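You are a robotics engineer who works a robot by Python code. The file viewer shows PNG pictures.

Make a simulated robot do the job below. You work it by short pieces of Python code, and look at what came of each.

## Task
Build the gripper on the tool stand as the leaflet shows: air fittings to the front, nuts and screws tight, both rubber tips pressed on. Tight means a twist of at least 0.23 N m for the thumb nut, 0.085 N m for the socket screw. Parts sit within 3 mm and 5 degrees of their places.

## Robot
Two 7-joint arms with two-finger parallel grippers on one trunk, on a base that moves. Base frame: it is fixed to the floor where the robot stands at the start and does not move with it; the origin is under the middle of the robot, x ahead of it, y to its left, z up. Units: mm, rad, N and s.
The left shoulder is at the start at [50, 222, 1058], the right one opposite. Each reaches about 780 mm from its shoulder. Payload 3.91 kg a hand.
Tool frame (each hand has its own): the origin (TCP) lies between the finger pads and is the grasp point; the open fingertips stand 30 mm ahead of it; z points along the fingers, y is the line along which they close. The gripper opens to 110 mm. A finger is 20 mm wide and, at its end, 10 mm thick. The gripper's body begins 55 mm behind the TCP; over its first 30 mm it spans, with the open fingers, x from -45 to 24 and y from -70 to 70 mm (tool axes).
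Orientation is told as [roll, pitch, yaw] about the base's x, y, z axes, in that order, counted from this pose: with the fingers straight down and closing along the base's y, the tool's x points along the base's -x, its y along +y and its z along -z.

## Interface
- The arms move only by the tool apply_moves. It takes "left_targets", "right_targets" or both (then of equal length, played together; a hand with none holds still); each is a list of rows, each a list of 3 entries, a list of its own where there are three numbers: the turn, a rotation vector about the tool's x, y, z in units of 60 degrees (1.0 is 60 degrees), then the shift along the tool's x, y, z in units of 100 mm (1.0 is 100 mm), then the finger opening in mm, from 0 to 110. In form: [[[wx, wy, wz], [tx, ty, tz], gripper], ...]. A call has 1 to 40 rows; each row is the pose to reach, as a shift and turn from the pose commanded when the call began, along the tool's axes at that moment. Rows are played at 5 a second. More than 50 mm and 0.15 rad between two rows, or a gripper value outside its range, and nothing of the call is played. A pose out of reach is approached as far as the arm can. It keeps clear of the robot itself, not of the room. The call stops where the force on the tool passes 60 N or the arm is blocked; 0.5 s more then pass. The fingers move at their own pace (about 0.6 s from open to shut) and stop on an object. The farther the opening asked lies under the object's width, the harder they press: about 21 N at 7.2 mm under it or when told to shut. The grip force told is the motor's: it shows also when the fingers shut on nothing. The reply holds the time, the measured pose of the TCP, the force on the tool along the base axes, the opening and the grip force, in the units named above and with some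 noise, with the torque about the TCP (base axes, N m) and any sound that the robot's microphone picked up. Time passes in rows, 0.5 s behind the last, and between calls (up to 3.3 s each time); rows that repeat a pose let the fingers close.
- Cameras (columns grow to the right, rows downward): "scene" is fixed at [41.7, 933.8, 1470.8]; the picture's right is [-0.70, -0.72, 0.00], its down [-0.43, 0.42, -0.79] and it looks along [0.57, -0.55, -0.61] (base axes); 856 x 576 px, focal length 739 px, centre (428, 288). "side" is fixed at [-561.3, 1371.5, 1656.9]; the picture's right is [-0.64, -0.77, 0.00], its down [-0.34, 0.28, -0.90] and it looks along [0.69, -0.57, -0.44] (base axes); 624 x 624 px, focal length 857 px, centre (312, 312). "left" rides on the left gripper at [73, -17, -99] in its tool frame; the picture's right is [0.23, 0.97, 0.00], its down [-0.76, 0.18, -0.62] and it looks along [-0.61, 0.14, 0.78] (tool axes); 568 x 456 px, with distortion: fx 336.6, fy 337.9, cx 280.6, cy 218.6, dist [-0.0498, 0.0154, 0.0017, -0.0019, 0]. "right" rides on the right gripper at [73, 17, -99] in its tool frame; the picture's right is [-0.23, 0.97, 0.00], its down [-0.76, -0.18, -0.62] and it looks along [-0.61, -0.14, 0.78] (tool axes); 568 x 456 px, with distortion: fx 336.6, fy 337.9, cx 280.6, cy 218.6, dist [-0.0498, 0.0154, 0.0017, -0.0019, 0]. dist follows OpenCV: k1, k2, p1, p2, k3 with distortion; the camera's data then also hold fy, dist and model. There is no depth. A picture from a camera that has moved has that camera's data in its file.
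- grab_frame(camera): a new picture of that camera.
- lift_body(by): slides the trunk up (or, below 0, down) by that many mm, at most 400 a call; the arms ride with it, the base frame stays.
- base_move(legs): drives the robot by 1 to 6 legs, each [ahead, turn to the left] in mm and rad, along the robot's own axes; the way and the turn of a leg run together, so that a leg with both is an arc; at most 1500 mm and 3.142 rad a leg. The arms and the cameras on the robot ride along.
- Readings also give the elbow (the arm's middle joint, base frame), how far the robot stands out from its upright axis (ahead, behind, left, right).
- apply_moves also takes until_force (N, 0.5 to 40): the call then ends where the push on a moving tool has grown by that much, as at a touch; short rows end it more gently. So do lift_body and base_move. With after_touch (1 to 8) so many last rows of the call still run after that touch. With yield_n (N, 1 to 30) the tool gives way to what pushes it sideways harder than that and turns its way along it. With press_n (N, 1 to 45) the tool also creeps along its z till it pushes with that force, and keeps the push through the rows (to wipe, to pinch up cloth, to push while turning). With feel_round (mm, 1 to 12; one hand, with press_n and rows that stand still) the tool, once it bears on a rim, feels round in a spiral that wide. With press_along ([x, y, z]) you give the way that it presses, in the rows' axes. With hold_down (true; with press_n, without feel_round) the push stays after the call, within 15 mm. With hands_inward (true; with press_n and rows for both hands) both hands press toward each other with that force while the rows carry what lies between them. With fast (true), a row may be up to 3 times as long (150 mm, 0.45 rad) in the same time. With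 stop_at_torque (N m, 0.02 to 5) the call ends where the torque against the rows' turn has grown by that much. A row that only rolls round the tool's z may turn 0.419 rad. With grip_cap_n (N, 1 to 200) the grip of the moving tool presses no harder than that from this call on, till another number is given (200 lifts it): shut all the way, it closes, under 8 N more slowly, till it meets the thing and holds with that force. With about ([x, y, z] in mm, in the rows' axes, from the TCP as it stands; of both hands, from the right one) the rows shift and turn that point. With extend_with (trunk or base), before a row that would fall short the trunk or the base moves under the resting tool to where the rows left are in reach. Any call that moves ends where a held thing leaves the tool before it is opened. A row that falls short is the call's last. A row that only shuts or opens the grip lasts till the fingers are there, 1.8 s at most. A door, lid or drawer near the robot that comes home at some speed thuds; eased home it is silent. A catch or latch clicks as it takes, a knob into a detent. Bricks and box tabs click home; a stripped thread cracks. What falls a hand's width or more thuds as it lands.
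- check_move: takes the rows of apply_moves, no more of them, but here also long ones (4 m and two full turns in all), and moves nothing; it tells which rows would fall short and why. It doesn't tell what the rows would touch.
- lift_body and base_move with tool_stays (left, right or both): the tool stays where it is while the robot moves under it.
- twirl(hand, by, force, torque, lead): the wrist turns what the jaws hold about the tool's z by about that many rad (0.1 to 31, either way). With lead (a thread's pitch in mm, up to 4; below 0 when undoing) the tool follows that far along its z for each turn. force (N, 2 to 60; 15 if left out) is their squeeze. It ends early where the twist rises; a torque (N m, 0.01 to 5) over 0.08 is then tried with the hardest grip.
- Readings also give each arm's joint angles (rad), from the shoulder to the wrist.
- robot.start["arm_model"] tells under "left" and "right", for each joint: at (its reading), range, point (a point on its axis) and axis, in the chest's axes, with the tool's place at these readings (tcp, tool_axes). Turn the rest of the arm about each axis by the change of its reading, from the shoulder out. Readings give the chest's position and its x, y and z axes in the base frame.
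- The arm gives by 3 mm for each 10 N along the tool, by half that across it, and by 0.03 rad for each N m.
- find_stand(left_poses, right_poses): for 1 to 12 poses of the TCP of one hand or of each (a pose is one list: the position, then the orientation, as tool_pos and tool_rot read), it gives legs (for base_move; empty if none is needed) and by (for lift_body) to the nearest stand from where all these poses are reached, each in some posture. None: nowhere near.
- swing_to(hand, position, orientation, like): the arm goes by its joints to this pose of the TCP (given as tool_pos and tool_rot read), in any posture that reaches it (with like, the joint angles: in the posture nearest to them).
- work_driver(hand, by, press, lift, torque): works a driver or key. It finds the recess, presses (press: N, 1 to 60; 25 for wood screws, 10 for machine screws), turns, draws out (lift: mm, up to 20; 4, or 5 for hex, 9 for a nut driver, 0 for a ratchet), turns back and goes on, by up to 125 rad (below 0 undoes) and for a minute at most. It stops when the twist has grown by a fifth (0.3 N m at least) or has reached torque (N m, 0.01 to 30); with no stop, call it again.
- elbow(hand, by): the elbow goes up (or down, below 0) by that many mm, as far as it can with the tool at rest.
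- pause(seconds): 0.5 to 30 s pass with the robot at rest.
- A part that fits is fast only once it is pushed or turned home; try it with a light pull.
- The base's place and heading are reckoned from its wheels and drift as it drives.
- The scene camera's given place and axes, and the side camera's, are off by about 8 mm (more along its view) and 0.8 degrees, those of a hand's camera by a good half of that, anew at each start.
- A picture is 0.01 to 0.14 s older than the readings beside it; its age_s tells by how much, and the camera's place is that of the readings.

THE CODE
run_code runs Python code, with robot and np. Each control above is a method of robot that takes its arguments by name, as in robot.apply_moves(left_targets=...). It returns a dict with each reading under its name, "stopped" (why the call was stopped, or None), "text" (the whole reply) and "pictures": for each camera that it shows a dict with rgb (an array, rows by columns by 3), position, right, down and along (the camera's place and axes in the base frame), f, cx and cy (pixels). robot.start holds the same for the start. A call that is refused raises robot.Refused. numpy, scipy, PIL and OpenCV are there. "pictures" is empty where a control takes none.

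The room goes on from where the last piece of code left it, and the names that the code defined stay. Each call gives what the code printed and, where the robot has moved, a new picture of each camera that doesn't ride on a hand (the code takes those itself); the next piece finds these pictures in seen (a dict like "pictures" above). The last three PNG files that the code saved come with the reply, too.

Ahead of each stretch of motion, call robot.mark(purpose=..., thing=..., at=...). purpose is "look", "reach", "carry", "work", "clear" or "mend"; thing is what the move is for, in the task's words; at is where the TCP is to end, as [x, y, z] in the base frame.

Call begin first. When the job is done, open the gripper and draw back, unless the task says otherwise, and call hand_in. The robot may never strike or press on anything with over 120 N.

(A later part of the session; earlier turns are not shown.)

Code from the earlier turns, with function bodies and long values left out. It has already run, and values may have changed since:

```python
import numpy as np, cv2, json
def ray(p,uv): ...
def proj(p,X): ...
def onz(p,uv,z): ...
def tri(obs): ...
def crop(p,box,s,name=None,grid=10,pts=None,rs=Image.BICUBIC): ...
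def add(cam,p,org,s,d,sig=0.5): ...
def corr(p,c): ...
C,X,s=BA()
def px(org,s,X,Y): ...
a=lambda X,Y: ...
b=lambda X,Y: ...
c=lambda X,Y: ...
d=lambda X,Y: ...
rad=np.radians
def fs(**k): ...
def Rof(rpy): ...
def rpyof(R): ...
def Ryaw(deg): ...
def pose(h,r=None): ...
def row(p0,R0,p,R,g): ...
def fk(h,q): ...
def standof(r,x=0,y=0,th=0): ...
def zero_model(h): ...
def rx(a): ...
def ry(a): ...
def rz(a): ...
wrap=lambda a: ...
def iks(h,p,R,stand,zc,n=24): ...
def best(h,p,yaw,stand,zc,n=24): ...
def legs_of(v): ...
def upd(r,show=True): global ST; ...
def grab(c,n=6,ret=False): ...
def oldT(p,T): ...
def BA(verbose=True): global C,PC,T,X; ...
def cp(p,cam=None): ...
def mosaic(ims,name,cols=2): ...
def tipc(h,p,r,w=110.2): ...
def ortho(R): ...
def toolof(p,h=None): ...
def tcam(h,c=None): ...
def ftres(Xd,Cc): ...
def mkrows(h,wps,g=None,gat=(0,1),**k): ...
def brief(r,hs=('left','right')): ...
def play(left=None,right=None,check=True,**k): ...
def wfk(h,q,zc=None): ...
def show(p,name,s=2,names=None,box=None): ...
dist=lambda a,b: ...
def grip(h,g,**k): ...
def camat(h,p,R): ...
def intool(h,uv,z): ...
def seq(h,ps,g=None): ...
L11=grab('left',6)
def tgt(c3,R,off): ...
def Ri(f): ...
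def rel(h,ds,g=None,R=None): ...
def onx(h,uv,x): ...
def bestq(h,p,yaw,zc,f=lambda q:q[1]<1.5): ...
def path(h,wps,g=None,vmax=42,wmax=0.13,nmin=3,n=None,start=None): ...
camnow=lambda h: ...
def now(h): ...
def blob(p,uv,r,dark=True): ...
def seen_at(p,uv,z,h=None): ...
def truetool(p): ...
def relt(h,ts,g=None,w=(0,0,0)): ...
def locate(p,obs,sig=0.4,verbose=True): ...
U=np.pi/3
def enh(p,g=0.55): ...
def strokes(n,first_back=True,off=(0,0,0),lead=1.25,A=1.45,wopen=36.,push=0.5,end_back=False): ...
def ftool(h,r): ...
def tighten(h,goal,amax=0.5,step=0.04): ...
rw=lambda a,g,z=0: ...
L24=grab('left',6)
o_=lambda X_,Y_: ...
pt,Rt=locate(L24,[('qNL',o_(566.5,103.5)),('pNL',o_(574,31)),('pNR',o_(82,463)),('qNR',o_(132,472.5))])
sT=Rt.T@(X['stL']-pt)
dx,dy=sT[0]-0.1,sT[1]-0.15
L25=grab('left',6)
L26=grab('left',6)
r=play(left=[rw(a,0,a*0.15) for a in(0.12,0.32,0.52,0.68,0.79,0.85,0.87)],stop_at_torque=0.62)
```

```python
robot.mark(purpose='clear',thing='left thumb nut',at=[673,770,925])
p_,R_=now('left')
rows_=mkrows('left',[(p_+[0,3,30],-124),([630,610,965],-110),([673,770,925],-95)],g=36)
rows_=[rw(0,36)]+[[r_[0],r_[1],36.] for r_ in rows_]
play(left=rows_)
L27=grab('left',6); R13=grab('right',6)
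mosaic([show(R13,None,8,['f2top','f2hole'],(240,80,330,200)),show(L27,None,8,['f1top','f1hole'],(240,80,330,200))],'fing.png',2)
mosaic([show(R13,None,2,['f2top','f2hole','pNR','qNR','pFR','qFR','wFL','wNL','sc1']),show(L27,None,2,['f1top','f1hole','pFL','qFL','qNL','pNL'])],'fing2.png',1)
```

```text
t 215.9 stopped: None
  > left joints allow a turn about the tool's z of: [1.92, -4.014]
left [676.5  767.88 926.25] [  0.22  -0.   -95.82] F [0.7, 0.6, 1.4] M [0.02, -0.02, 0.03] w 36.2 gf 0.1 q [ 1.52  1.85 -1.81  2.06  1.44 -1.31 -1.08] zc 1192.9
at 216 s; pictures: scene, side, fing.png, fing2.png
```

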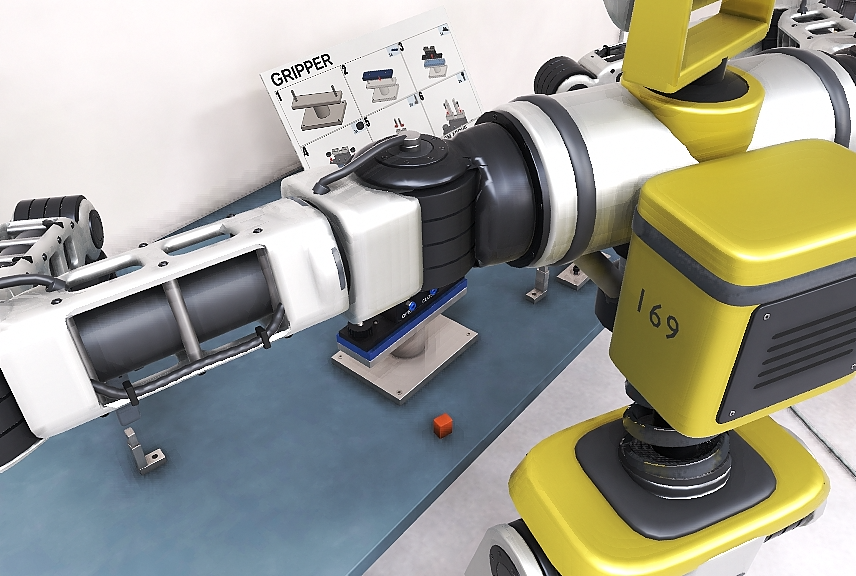

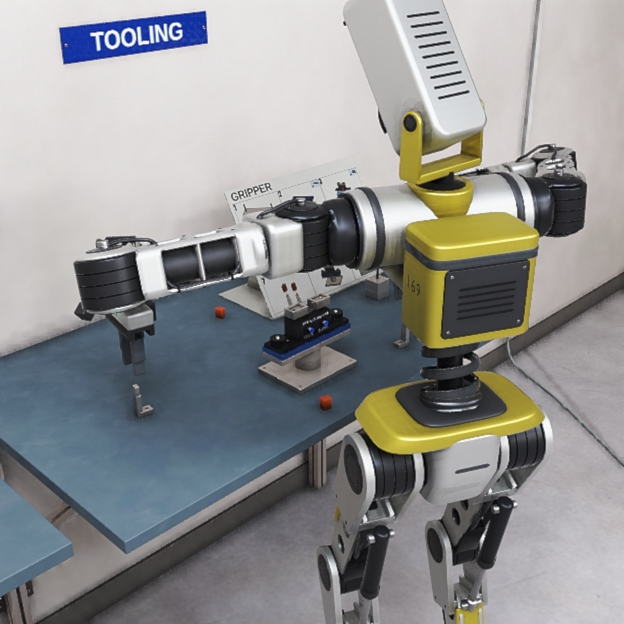

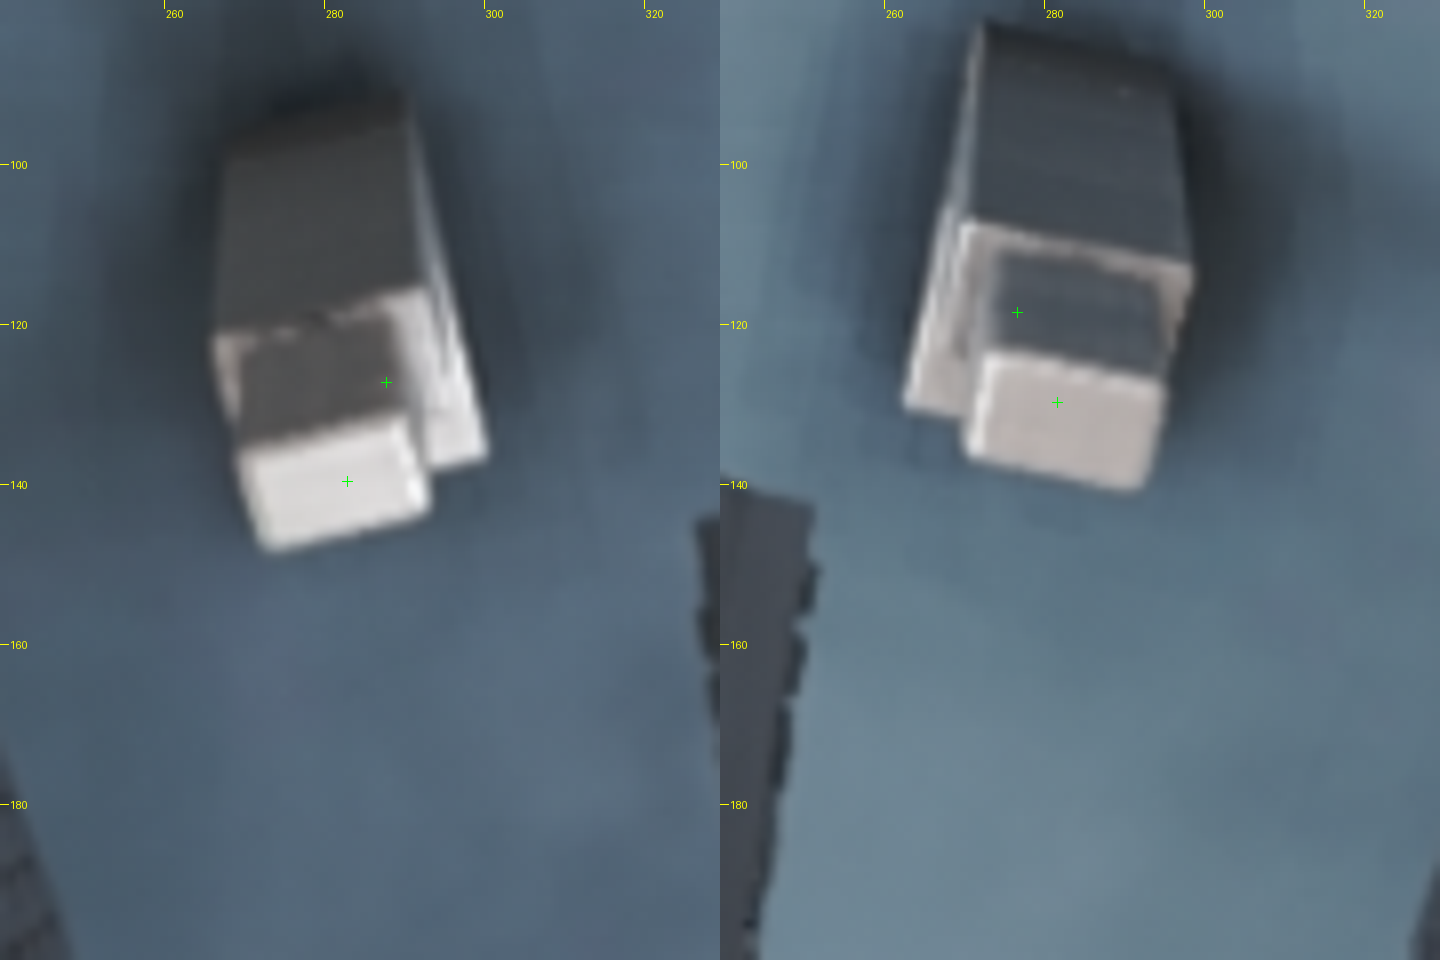

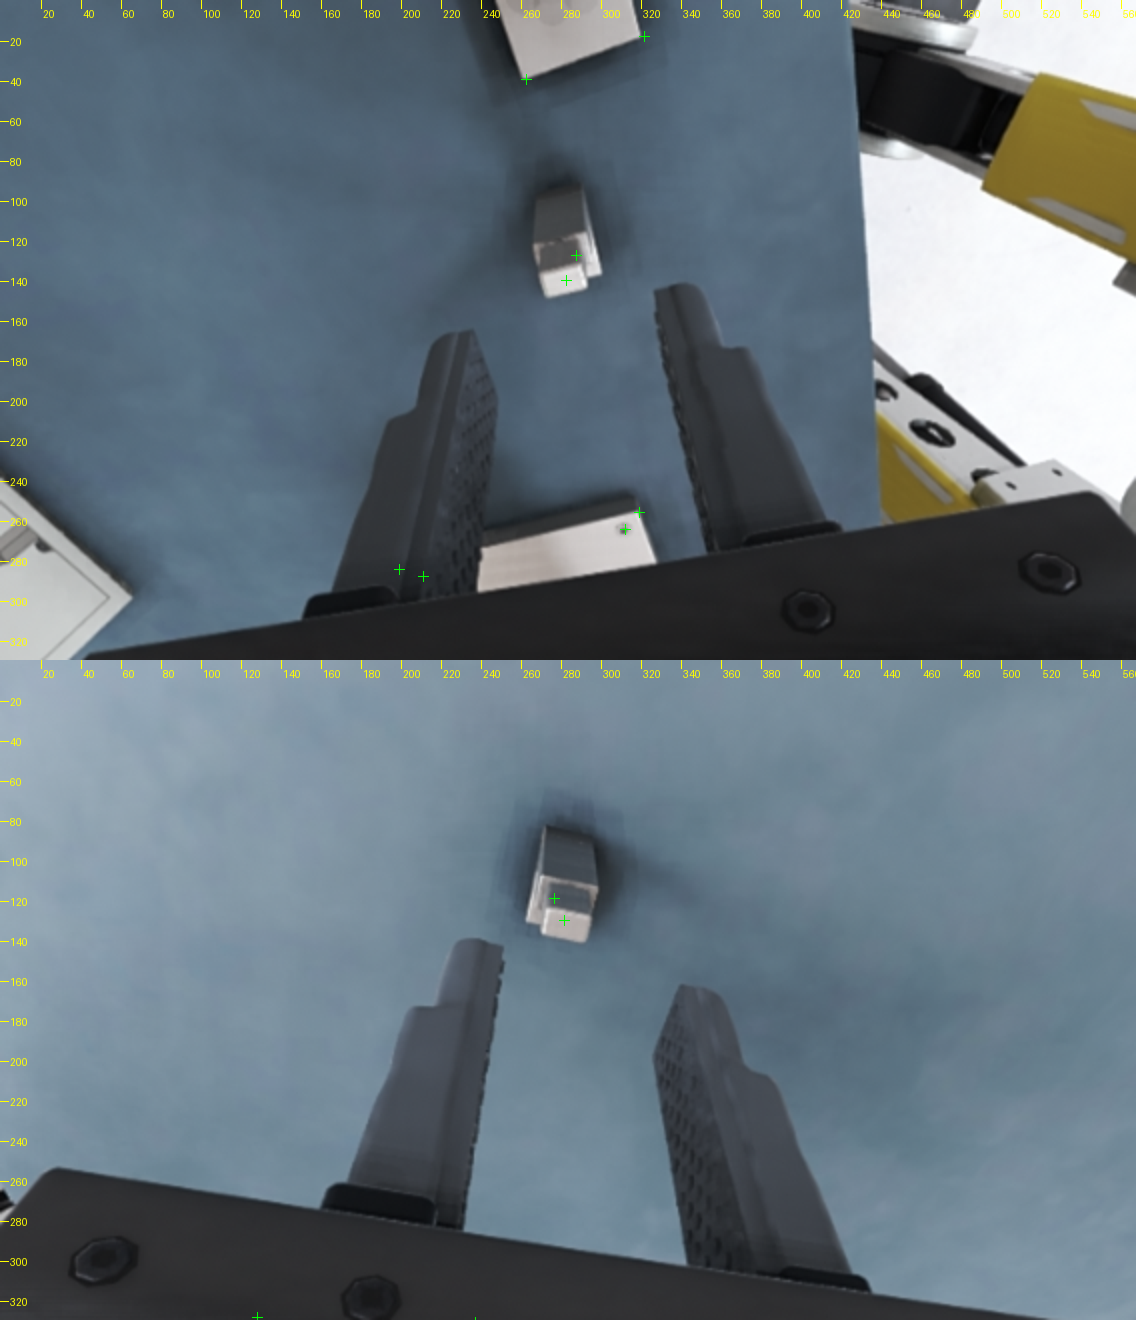

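```python
o_=lambda X_,Y_:px((240,80),8,X_,Y_)
add('right',R13,(0,0),2,dict(wFL=(525,78),wNL=(641,36),pNR=(636,511),qNR=(623,528)),0.5)
add('right',R13,(240,80),8,dict(f2top=(336,484)),0.4); add('left',L27,(240,80),8,dict(f1top=(343,420)),0.4)
s=BA(False); print('; '.join(f'{k} {X[k]}' for k in['f1top','f1hole','f2top','f2hole','sc1','sc2','kc']))
for P_,top,sh,ft,bt_ in((R13,[(238,454),(408,415),(433,513),(264,553)],[(212,337),(425,285)],(488,458),[(225,140),(408,88)]),(L27,[(258,350),(448,381),(426,493),(241,456)],[(242,218),(475,264)],(183,406),[(259,22),(450,62)])):
    q=cp(P_); A=np.array([onz(q,o_(*v),X['f1top'][2]) for v in top]); print('top',A[:,:2].round(1).tolist(),np.linalg.norm(A[0]-A[1]),np.linalg.norm(A[1]-A[2]),np.degrees(np.arctan2(*((A[1]-A[0]+A[2]-A[3])[[1,0]]))))
    for z in (842,845): B=np.array([onz(q,o_(*v),z) for v in sh]); print('shoulder',z,B[:,:2].round(1).tolist(),np.linalg.norm(B[0]-B[1]),np.degrees(np.arctan2(*((B[1]-B[0])[[1,0]]))))
    print('foot',onz(q,o_(*ft),807.4),'bottom',[onz(q,o_(*v),797.3)[:2] for v in bt_])
for a_,b_ in(('f1hole','f1top'),('f2hole','f2top')): d_=X[a_]-X[b_]; print(np.linalg.norm(d_[:2]),np.degrees(np.arctan2(d_[1],d_[0])))
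# pocket inner corners from L11
q=cp(L11); A=np.array([onz(q,px((0,0),3,*v),X['j1FL'][2]) for v in[(930,255),(1160,312),(838,600),(1022,635)]]); print('pocket',np.linalg.norm(A[0]-A[1]),np.linalg.norm(A[2]-A[3]),np.linalg.norm(A[0]-A[2]),np.linalg.norm(A[1]-A[3]),A.mean(0),X['jh2'])
```

```text
f1top [673.13 769.61 861.13]; f1hole [671.89 753.67 807.46]; f2top [554.56 200.74 861.11]; f2hole [554.49 216.71 807.51]; sc1 [541.2  133.16 819.34]; sc2 [545.72  83.37 819.32]; kc [767.37  78.1  842.44]
top [[560.4, 197.2], [548.9, 197.1], [548.7, 204.3], [560.4, 204.6]] 11.45040588779748 7.162609928667509 -178.98343588692163
shoulder 842 [[562.5, 196.5], [547.0, 196.2]] 15.594456454980604 -178.88325892563844
shoulder 845 [[562.1, 195.4], [546.8, 195.1]] 15.340403451886703 -178.88325892563833
foot [546.48 226.08 807.4 ] bottom [array([563.01, 197.25]), array([546.97, 196.49])]
top [[667.3, 773.5], [679.3, 773.0], [679.1, 765.3], [667.0, 766.3]] 12.05751170471406 7.722103230605471 -3.685371916927227
shoulder 842 [[665.7, 774.7], [681.8, 773.5]] 16.180864220662336 -4.127462713335667
shoulder 845 [[665.6, 775.8], [681.5, 774.6]] 15.909902740167569 -4.12746271333585
foot [662.81 745.26 807.4 ] bottom [array([665.84, 774.51]), array([681.66, 773.31])]
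15.985292577572524 -94.45407886895153
15.970649619082776 90.23122816706733
pocket 19.299069192066575 18.83114883104969 33.43006464171851 33.43096566374039 [981.04 549.16 868.2 ] [987.11 548.44 864.03]
at 216 s; pictures: none, as the robot has not moved
```

```python
robot.mark(purpose='reach',thing='near gripper finger',at=[554.6,200.7,852])
play(right=mkrows('right',[([554.6,200.7,895],91),([554.6,200.7,852],91)],g=30,vmax=25,start=truetool(R13)))
R14=grab('right',4)
grip('right',0)
R15=grab('right',6)
mosaic([show(R14,None,6,['f2top','f2hole'],(230,130,350,260)),show(R15,None,6,['f2top','f2hole'],(230,130,350,260))],'fing.png',2)
```

```text
t 217.6 stopped: None
  > right joints allow a turn about the tool's z of: [3.665, -2.618]
right [554.54 201.07 853.45] [-0.03 -0.09 91.13] F [-0.2, 0.6, 0.6] M [-0.01, -0.01, 0.01] w 29.4 gf 0.0 q [ 1.32  0.6  -1.82  1.96  1.22 -1.3  -0.52] zc 1192.9
t 218.2 stopped: None
  > left_mean force: [-0.16, 0.46, 0.3]
  > right_mean force: [-0.09, 0.04, 0.18]
  > right joints allow a turn about the tool's z of: [3.665, -2.618]
right [554.39 201.11 852.48] [-0.06 -0.11 91.18] F [0.0, -0.3, 0.7] M [0.01, 0.03, 0.01] w 15.0 gf 20.9 q [ 1.32  0.59 -1.82  1.97  1.22 -1.3  -0.52] zc 1192.9
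at 218 s; pictures: scene, side, fing.png
```

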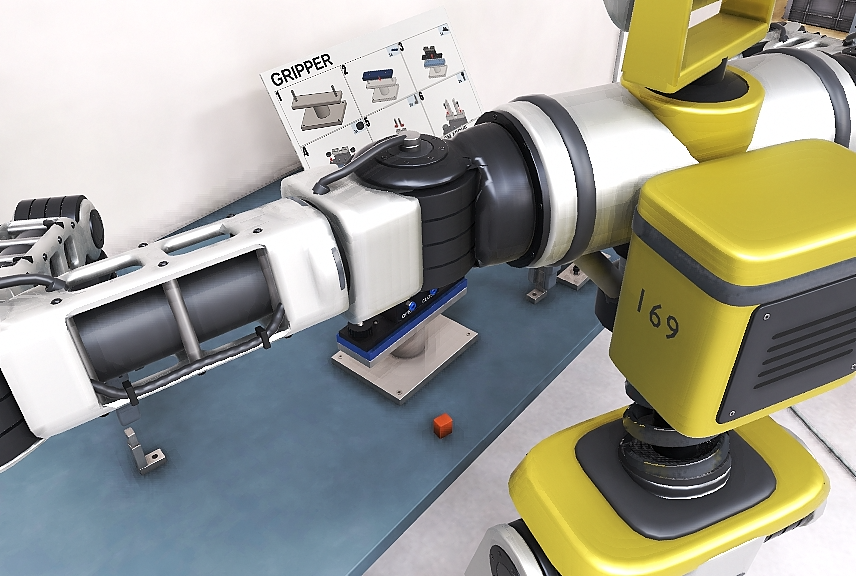

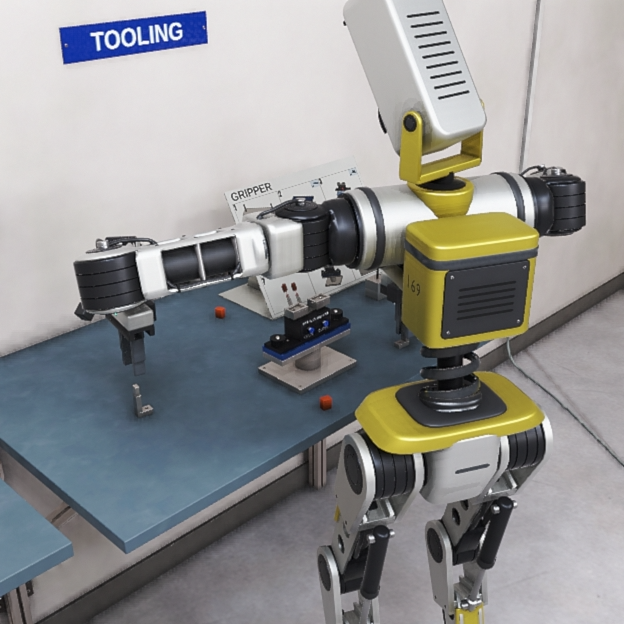

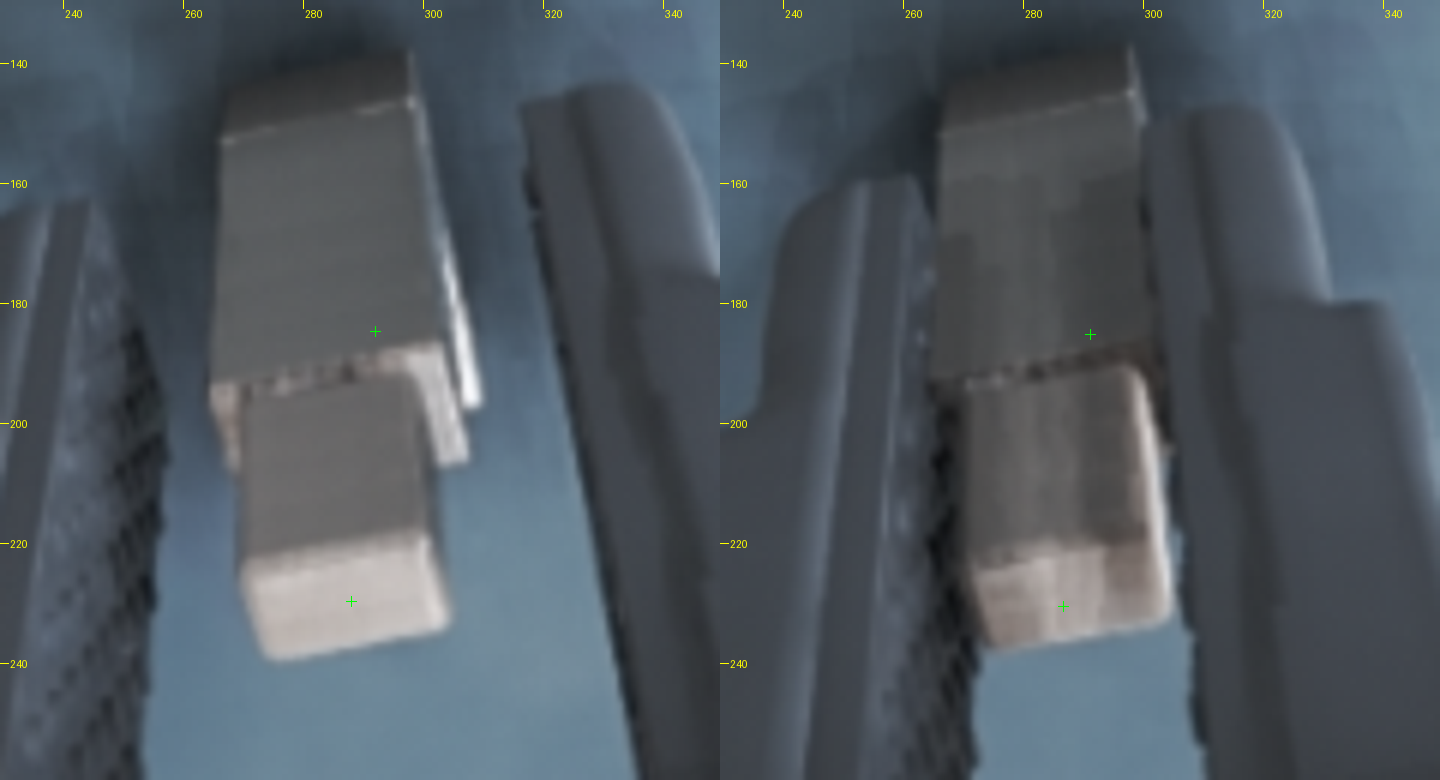

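```python
o_=lambda X_,Y_:px((230,130),6,X_,Y_)
for zt_ in(851.5,852.5,853.5): print(zt_,intool('right',o_(351,592),zt_-861.1),intool('right',o_(221,135),zt_-807.4),intool('right',o_(412,94),zt_-807.4),intool('right',o_(210,383),zt_-843),intool('right',o_(443,343),zt_-843))
robot.mark(purpose='carry',thing='near gripper finger',at=[602.6,446,999])
play(right=mkrows('right',[([556,204,905],91),([580,290,1030],93),([605,420,1050],95.45)]))
R16=grab('right',6)
show(R16,'a.png',4,['stR','stL','aLon','aLof','aLin','aLif','aRin','aRif','aRon','aRof','HL','HR','pFR','qFR','pNR','qNR'],(150,0,450,300))
```

```text
851.5 [ 1.37  0.63 -9.6 ] [ 5.25 -7.7  44.1 ] [ 5.19  7.61 44.1 ] [ 5.72 -7.28  8.5 ] [5.2 7.9 8.5]
852.5 [ 0.55  0.47 -8.6 ] [ 4.77 -7.86 45.1 ] [ 4.71  7.56 45.1 ] [ 5.08 -7.49  9.5 ] [4.55 7.84 9.5 ]
853.5 [-0.26  0.31 -7.6 ] [ 4.28 -8.02 46.1 ] [ 4.22  7.51 46.1 ] [ 4.44 -7.69 10.5 ] [ 3.9   7.77 10.5 ]
t 220.9 stopped: None
  > right joints allow a turn about the tool's z of: [3.316, -2.618]
right [ 605.08  419.79 1048.84] [-0.16  0.05 95.1 ] F [0.6, -0.1, -0.8] M [0.0, -0.01, -0.01] w 15.0 gf 20.5 q [ 1.68 -0.12 -1.51  1.59  1.68 -1.61 -0.31] zc 1192.7
at 221 s; pictures: scene, side, a.png
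```

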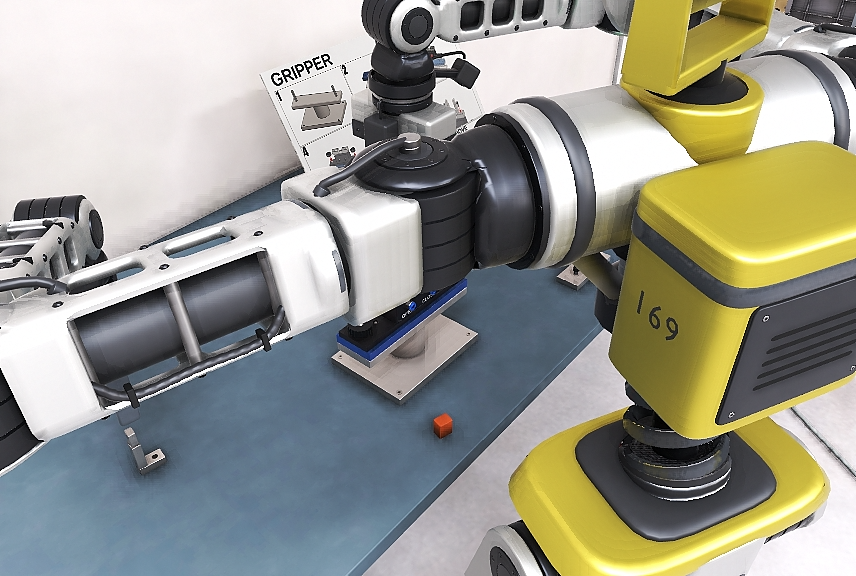

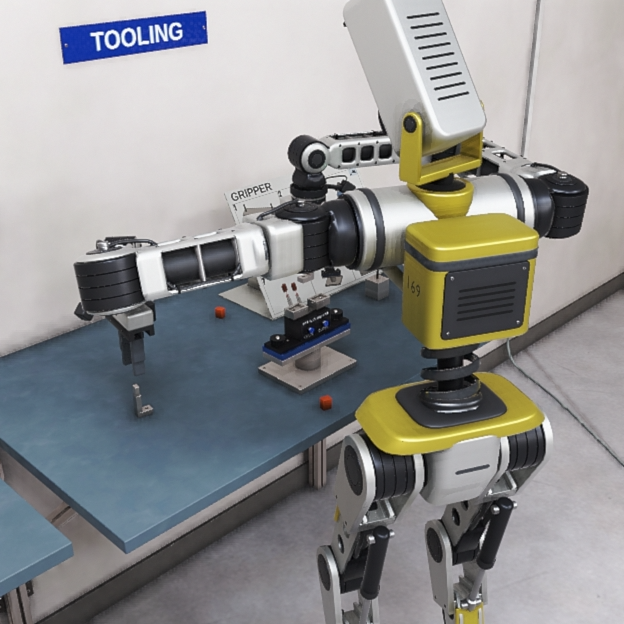

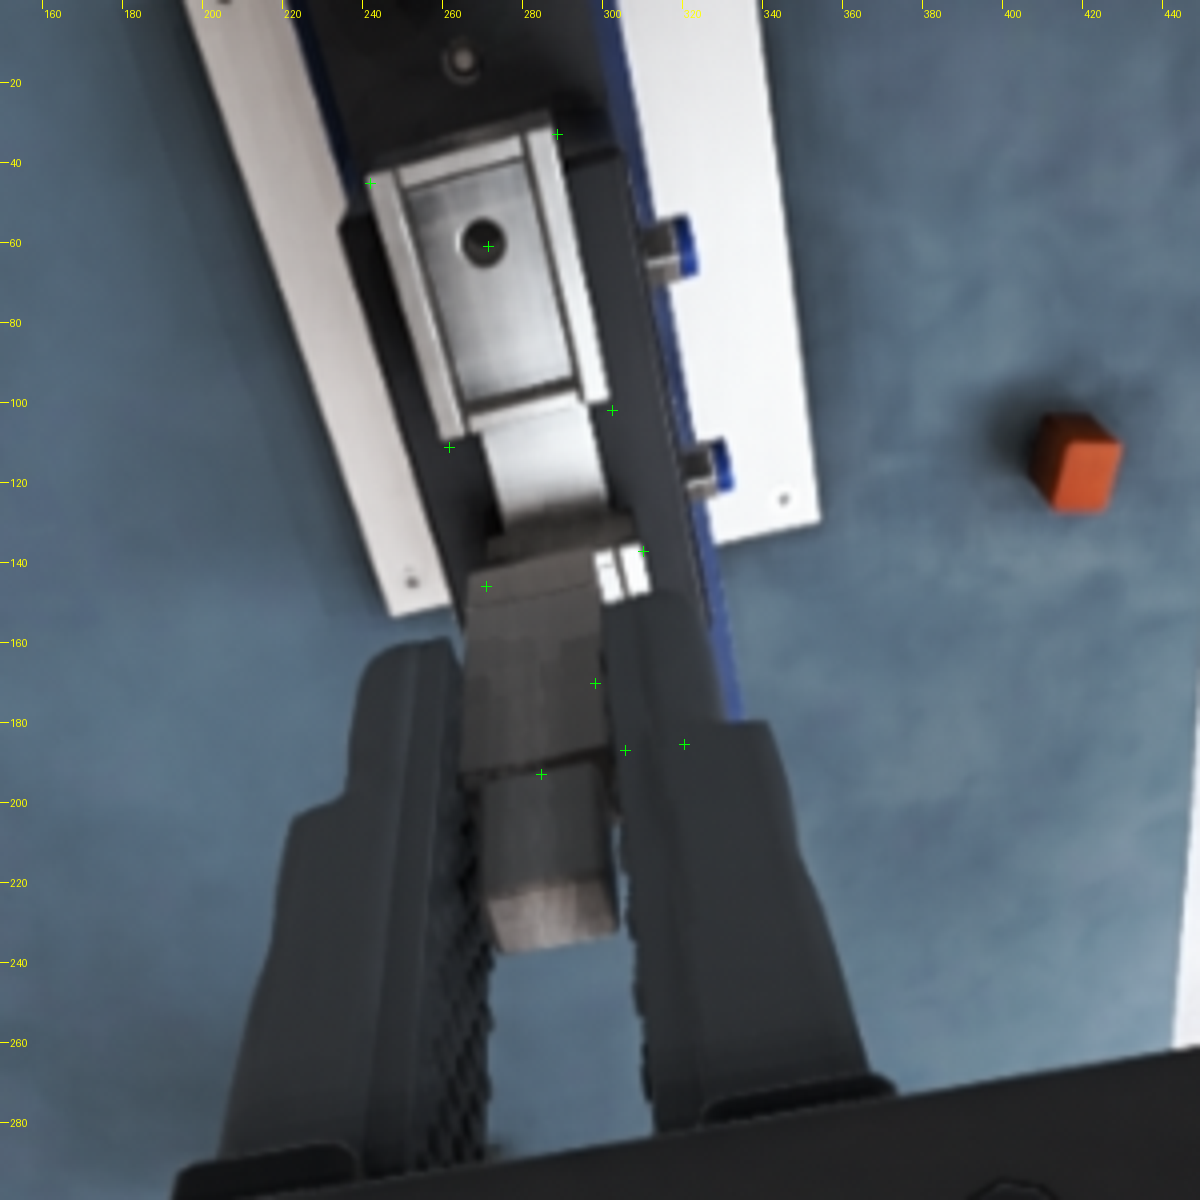

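```python
add('right',R16,(150,0),4,dict(aRof=(365,177),aRon=(551,125),aRif=(445,441),aRin=(609,400),HR=(483.5,242.5),aLin=(640,542),pFL=(392,618),qFL=(412,582),pNL=(821,520),qNL=(784,499),t1=(1087,476)),0.4)
s=BA(False); print(s.cost,'; '.join(f'{k} {X[k]}' for k in['stL','stR','aLon','aLof','aLin','aLif','aRin','aRif','aRon','aRof','HL','HR','t1']))
AX=np.array([np.cos(rad(95.45)),np.sin(rad(95.45)),0]); PX=np.array([AX[1],-AX[0],0])
CEN=np.mean([X[k] for k in['aLon','aLof','aLin','aLif','aRin','aRif','aRon','aRof']],0); CEN[2]=0; print(CEN,(X['HL']+X['HR'])/2)
for k in['aLon','aLof','aLin','aLif','aRin','aRif','aRon','aRof','HL','HR','stL','stR']: print(k,((X[k]-CEN)@AX).round(2),((X[k]-CEN)@PX).round(2),end=' | ')
pt,Rt=truetool(R16); print(pt,np.degrees(rpyof(Rt)))
ZF=X['HL'][2]
tp=CEN+AX*20.9+[0,0,ZF+55.5+10]
play(right=mkrows('right',[(tp+[0,-4,16],95.45),(tp,95.45)],vmax=22,start=(pt,Rt)))
R17=grab('right',6)
show(R17,'a.png',4,['stR','stL','aLon','aLof','aLin','aLif','aRin','aRif','aRon','aRof','HL','HR','pFL','qFL','pNL','qNL'],(150,0,450,260))
```

```text
72.00325834057564 stL [597.51 504.67 900.29]; stR [612.26 345.27 900.45]; aLon [587.15 473.04 947.34]; aLof [613.   475.72 947.32]; aLin [591.06 435.41 947.25]; aLif [616.99 438.02 947.32]; aRin [593.43 411.93 947.31]; aRif [618.81 414.38 947.36]; aRon [596.84 373.84 947.31]; aRof [622.87 376.46 947.38]; HL [601.35 461.3  943.27]; HR [608.42 388.07 943.27]; t1 [471.63 491.46 819.4 ]
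[605.02 424.85   0.  ] [604.88 424.69 943.27]
aLon 49.67 -13.21 | aLof 49.88 12.78 | aLin 11.84 -12.89 | aLif 11.97 13.16 | aRin -11.76 -12.77 | aRif -11.74 12.73 | aRon -50.0 -12.98 | aRof -49.87 13.17 | HL 36.64 -0.19 | HR -36.93 -0.11 | stL 80.18 0.1 | stR -79.91 -0.35 | [ 605.48  419.25 1048.62] [-0.05  0.1  95.05]
t 222.5 stopped: None
  > right joints allow a turn about the tool's z of: [3.316, -2.618]
right [ 603.93  447.4  1009.85] [-0.12  0.04 95.51] F [0.1, 0.0, 0.5] M [0.03, -0.01, 0.0] w 15.0 gf 21.2 q [ 1.63 -0.2  -1.59  1.53  1.63 -1.54 -0.3 ] zc 1190.5
at 223 s; pictures: scene, side, a.png
```

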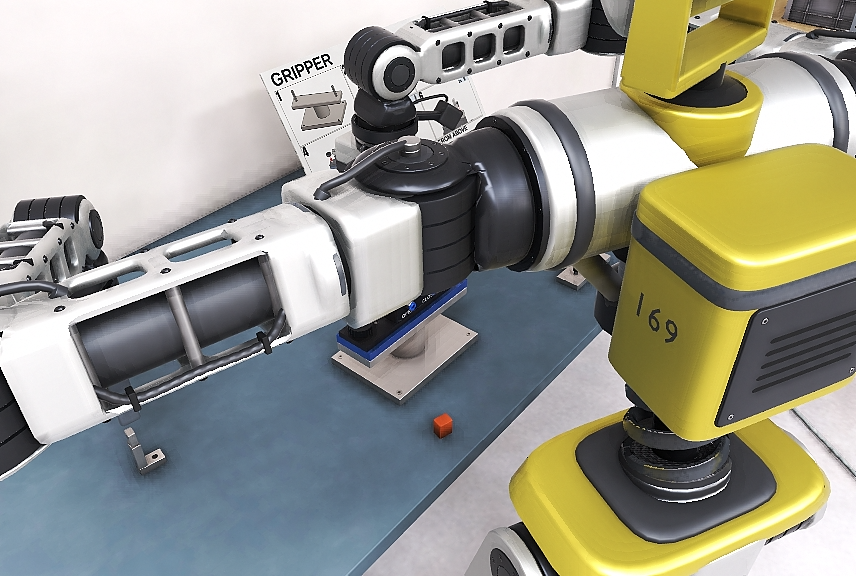

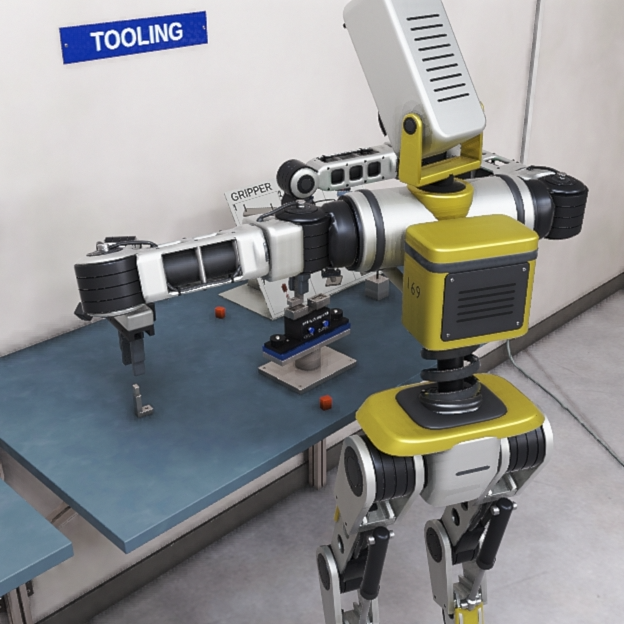

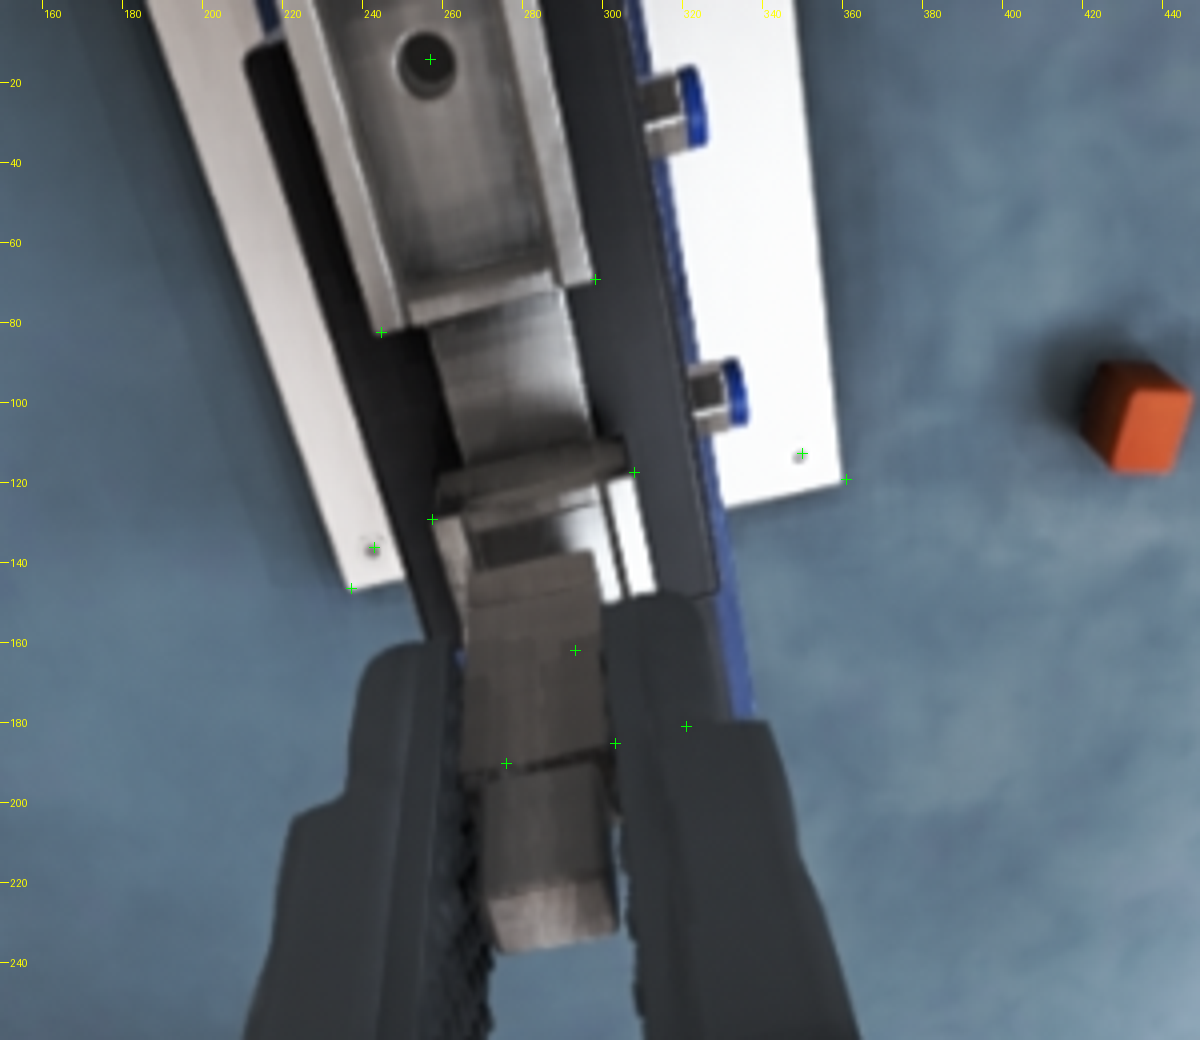

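```python
o_=lambda X_,Y_:px((150,0),4,X_,Y_)
pt,Rt=locate(R17,[('aRif',o_(376,335)),('aRin',o_(592,281)),('aLif',o_(433,518)),('aLin',o_(631,476)),('HR',o_(427,65)),('pFL',o_(350,591)),('qFL',o_(372.5,550)),('pNL',o_(843,483)),('qNL',o_(799,457))])
def axl(p): return np.array([(p-CEN)@AX,(p-CEN)@PX,p[2]])
print(axl(pt),np.degrees(rpyof(Rt)))
ft_=pt+Rt@[0,0,55.5]; print('foot',axl(ft_),'heel',[axl(pt+Rt@intool('right',o_(*v),55.5)) for v in[(470,574),(592,551)]])
e=Rt.T@(CEN+AX*20.9+[0,0,ft_[2]]-ft_); print(e)
r=play(right=relt('right',[(e[0]*0.7,e[1]*0.7,1),(e[0],e[1],2.2)]+[(e[0],e[1],z) for z in(3.5,5,6.5,8,9.5,11,12.5,14)]),until_force=4)
R18=grab('right',6)
show(R18,'a.png',6,['aLif','aLin','aRin','aRif','pFL','pNL'],(220,60,370,200))
```

```text
resid [ 0.6 -0.  -0.1  0.3 -0.8  0.9 -0.  -0.3  0.1 -0.2 -0.   0.  -0.  -0.
  0.  -0.3  0.2 -0.2] corr [ 0.33  0.37 -0.71] [ 2.17  0.61 -0.29]
[  21.73    1.06 1009.52] [-0.07  0.14 95.54]
foot [ 21.59   1.13 954.02] heel [array([ 17.14,   9.04, 954.04]), array([ 17.65,  -6.44, 954.02])]
[0.69 1.13 0.  ]
t 225.4 stopped: stopped in row 10 (right hand): the force on the tool changed by as much as was asked; the commanded pose now lies on the row's line, as far along as the tool got
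  > right joints allow a turn about the tool's z of: [3.316, -2.618]
  > stopped in row 10 (right hand): the force on the tool changed by as much as was asked; the commanded pose now lies on the row's line, as far along as the tool got
right [602.87 446.75 997.14] [-0.16  0.02 95.54] F [0.0, 0.4, -0.2] M [0.02, -0.03, -0.01] w 15.0 gf 20.2 q [ 1.61 -0.2  -1.61  1.54  1.61 -1.52 -0.29] zc 1190.5
at 225 s; pictures: scene, side, a.png
```

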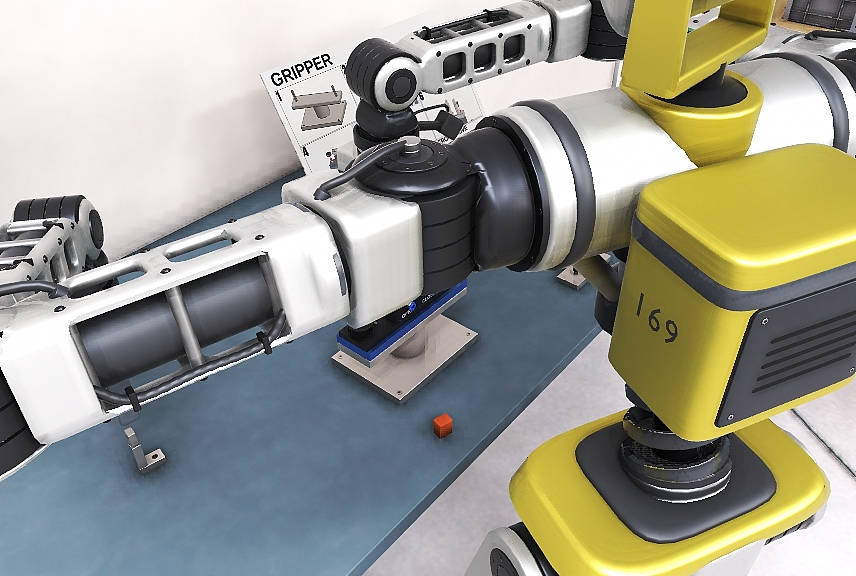

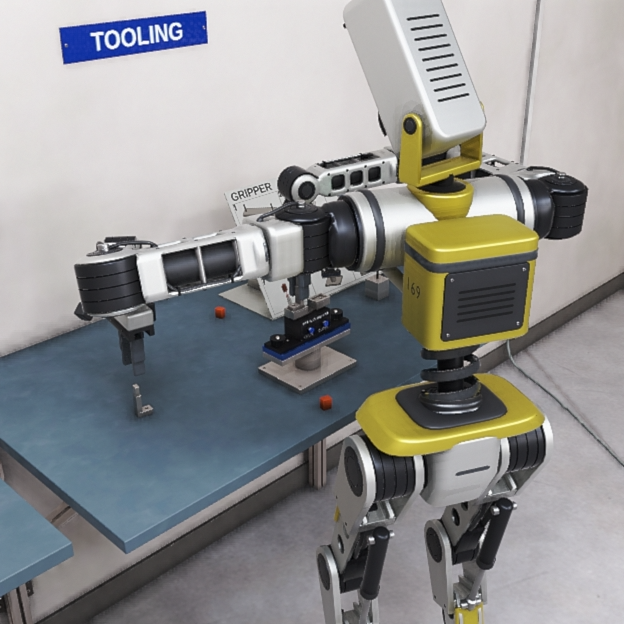

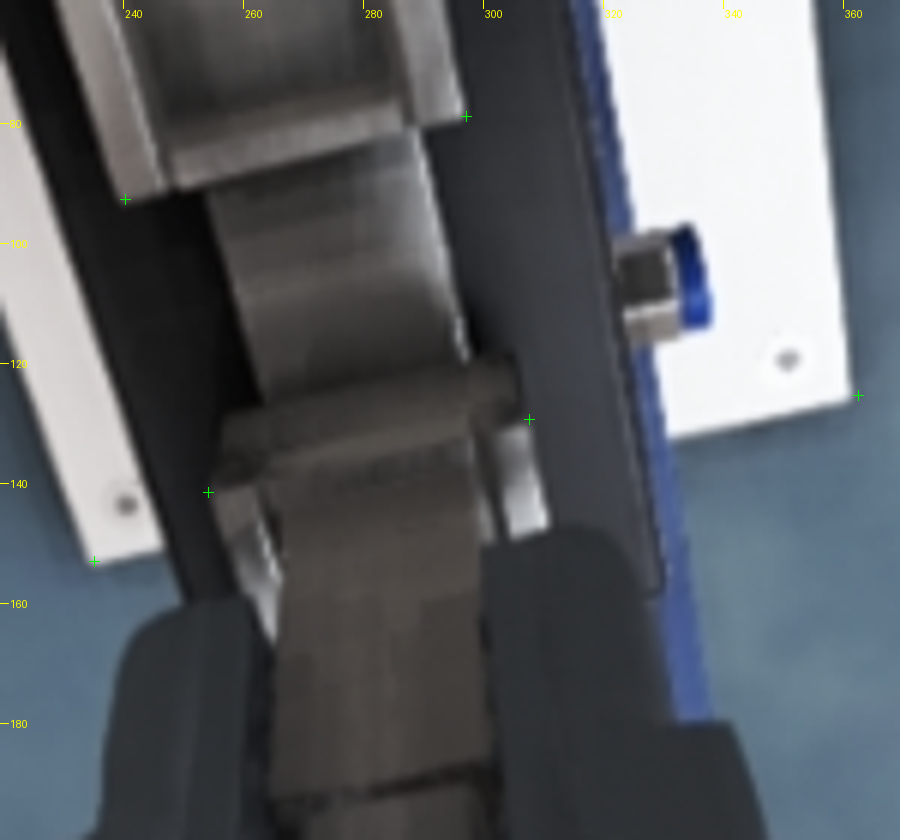

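```python
robot.mark(purpose='clear',thing='gripper finger in the left jaw',at=[541,130,885])
p_,R_=now('right')
rows_=mkrows('right',[(p_+[0,0,30],95.45),(p_+[2,-25,52],95.45),([590,290,1010],95.4),([545,140,910],95.3),([541.5,129.7,880],95.3)])
play(right=[rw(0,30)]+[[r_[0],r_[1],30. if i<8 else 24.] for i,r_ in enumerate(rows_)])
R19=grab('right',6)
robot.mark(purpose='reach',thing='far gripper finger',at=[673.1,769.6,852.5])
play(left=mkrows('left',[([673.1,769.6,895],-94.1),([673.1,769.6,852.5],-94.1)],g=30,vmax=25,start=truetool(L27)))
grip('left',0)
L28=grab('left',6)
mosaic([show(R19,None,6,['sc1','sc2','wFL','wNL'],(230,60,350,190)),show(L28,None,6,['f1top','f1hole'],(230,130,350,260))],'fing.png',2)
```

```text
t 229.0 stopped: None
  > right joints allow a turn about the tool's z of: [3.84, -2.269]
right [540.89 129.47 879.5 ] [ 0.16  0.05 95.58] F [-0.2, -0.3, 0.5] M [0.02, 0.0, -0.05] w 23.7 gf 0.0 q [ 1.4   0.84 -1.79  2.04  1.3  -1.32 -0.79] zc 1188.8
t 230.6 stopped: None
  > left joints allow a turn about the tool's z of: [1.92, -4.014]
left [672.86 769.51 853.52] [  0.03   0.1  -94.02] F [0.4, -0.4, 0.2] M [-0.02, 0.01, -0.03] w 30.3 gf 0.0 q [ 1.4   1.75 -1.95  1.98  1.37 -1.06 -1.  ] zc 1188.8
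t 231.2 stopped: None
  > left_mean force: [-0.48, -0.31, 0.21]
  > right_mean force: [0.22, 0.24, 0.26]
  > left joints allow a turn about the tool's z of: [1.92, -4.014]
left [672.76 769.56 853.47] [  0.03   0.1  -94.03] F [0.6, 0.4, 0.9] M [0.0, 0.03, -0.02] w 14.8 gf 21.1 q [ 1.4   1.75 -1.95  1.98  1.37 -1.06 -1.  ] zc 1188.8
at 231 s; pictures: scene, side, fing.png
```

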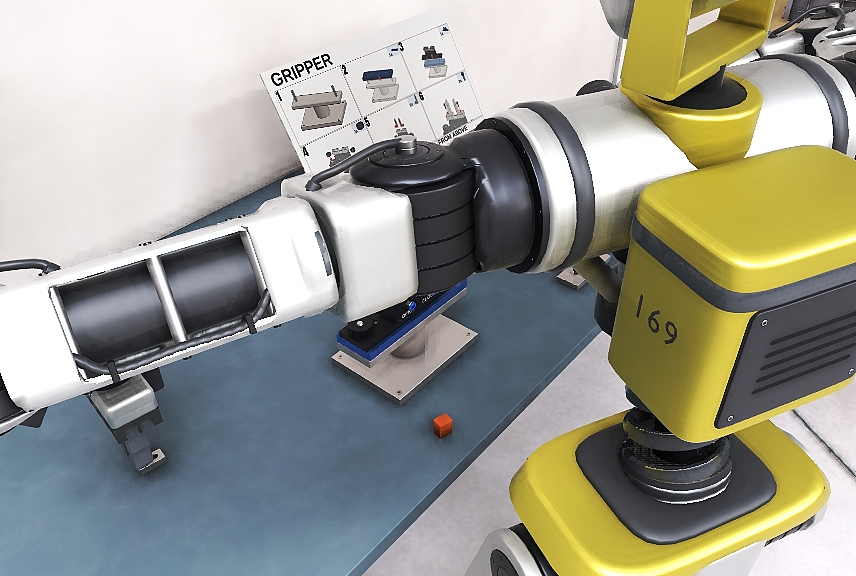

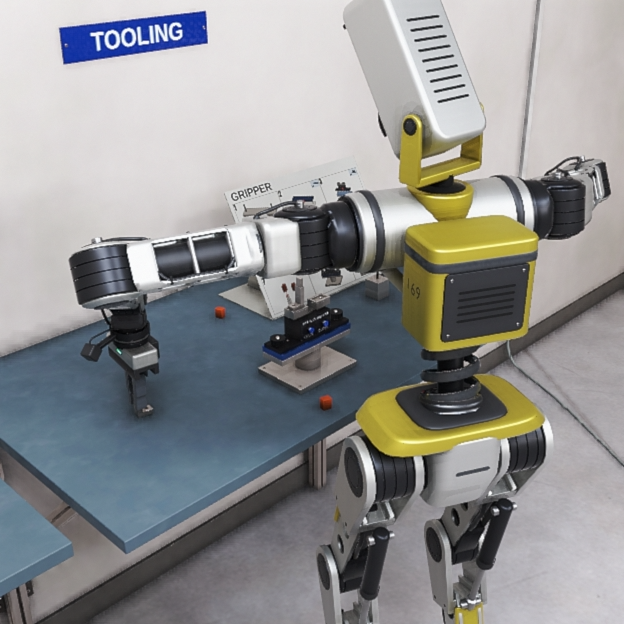

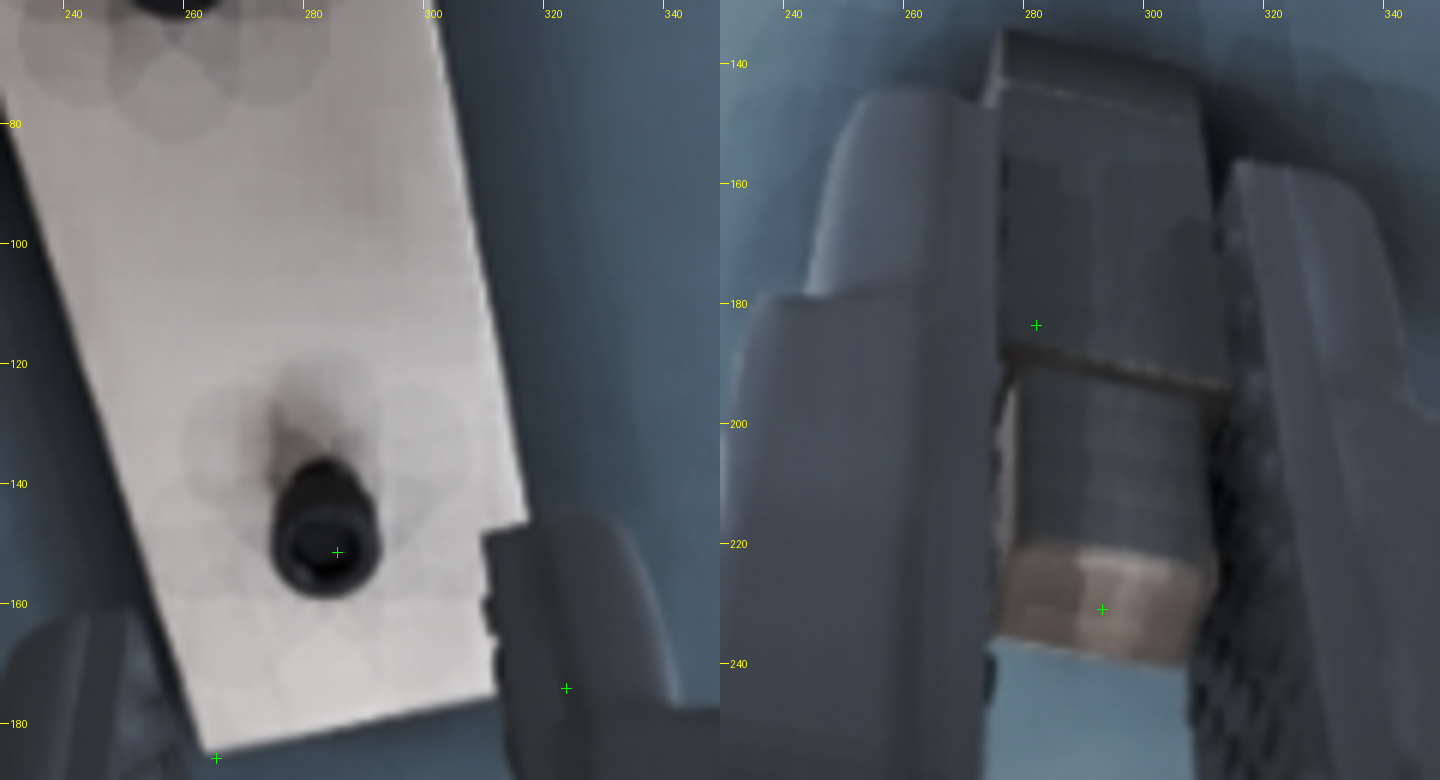

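```python
o_=lambda X_,Y_:px((230,130),6,X_,Y_)
print(intool('left',o_(381,604),853.3-861.1),intool('left',o_(282,79),853.3-807.4),intool('left',o_(478,121),853.3-807.4))
robot.mark(purpose='carry',thing='far gripper finger',at=[607,404,999])
tp=CEN-AX*20.9+[0,0,ZF+56+11]
play(left=mkrows('left',[([674,765,905],-94),([672,600,1010],-89),([660,450,1035],-85),(tp+[14,2,18],-84.55),(tp,-84.55)]))
L29=grab('left',6)
show(L29,'a.png',4,['stR','aLon','aLof','aLin','aLif','aRin','aRif','aRon','aRof','HL','HR','pFR','qFR','pNR','qNR'],(150,0,450,260))
```

```text
[-0.45  0.19 -7.8 ] [ 4.08 -7.41 45.9 ] [ 4.12  8.   45.9 ]
t 234.5 stopped: None
  > left joints allow a turn about the tool's z of: [3.316, -2.618]
left [ 607.79  404.53 1010.52] [ -0.04   0.04 -84.95] F [-0.3, 0.2, -0.5] M [0.0, -0.01, 0.0] w 14.8 gf 20.9 q [ 1.67  0.67 -1.62  2.19  1.64 -1.53  0.4 ] zc 1186.3
at 235 s; pictures: scene, side, a.png
```

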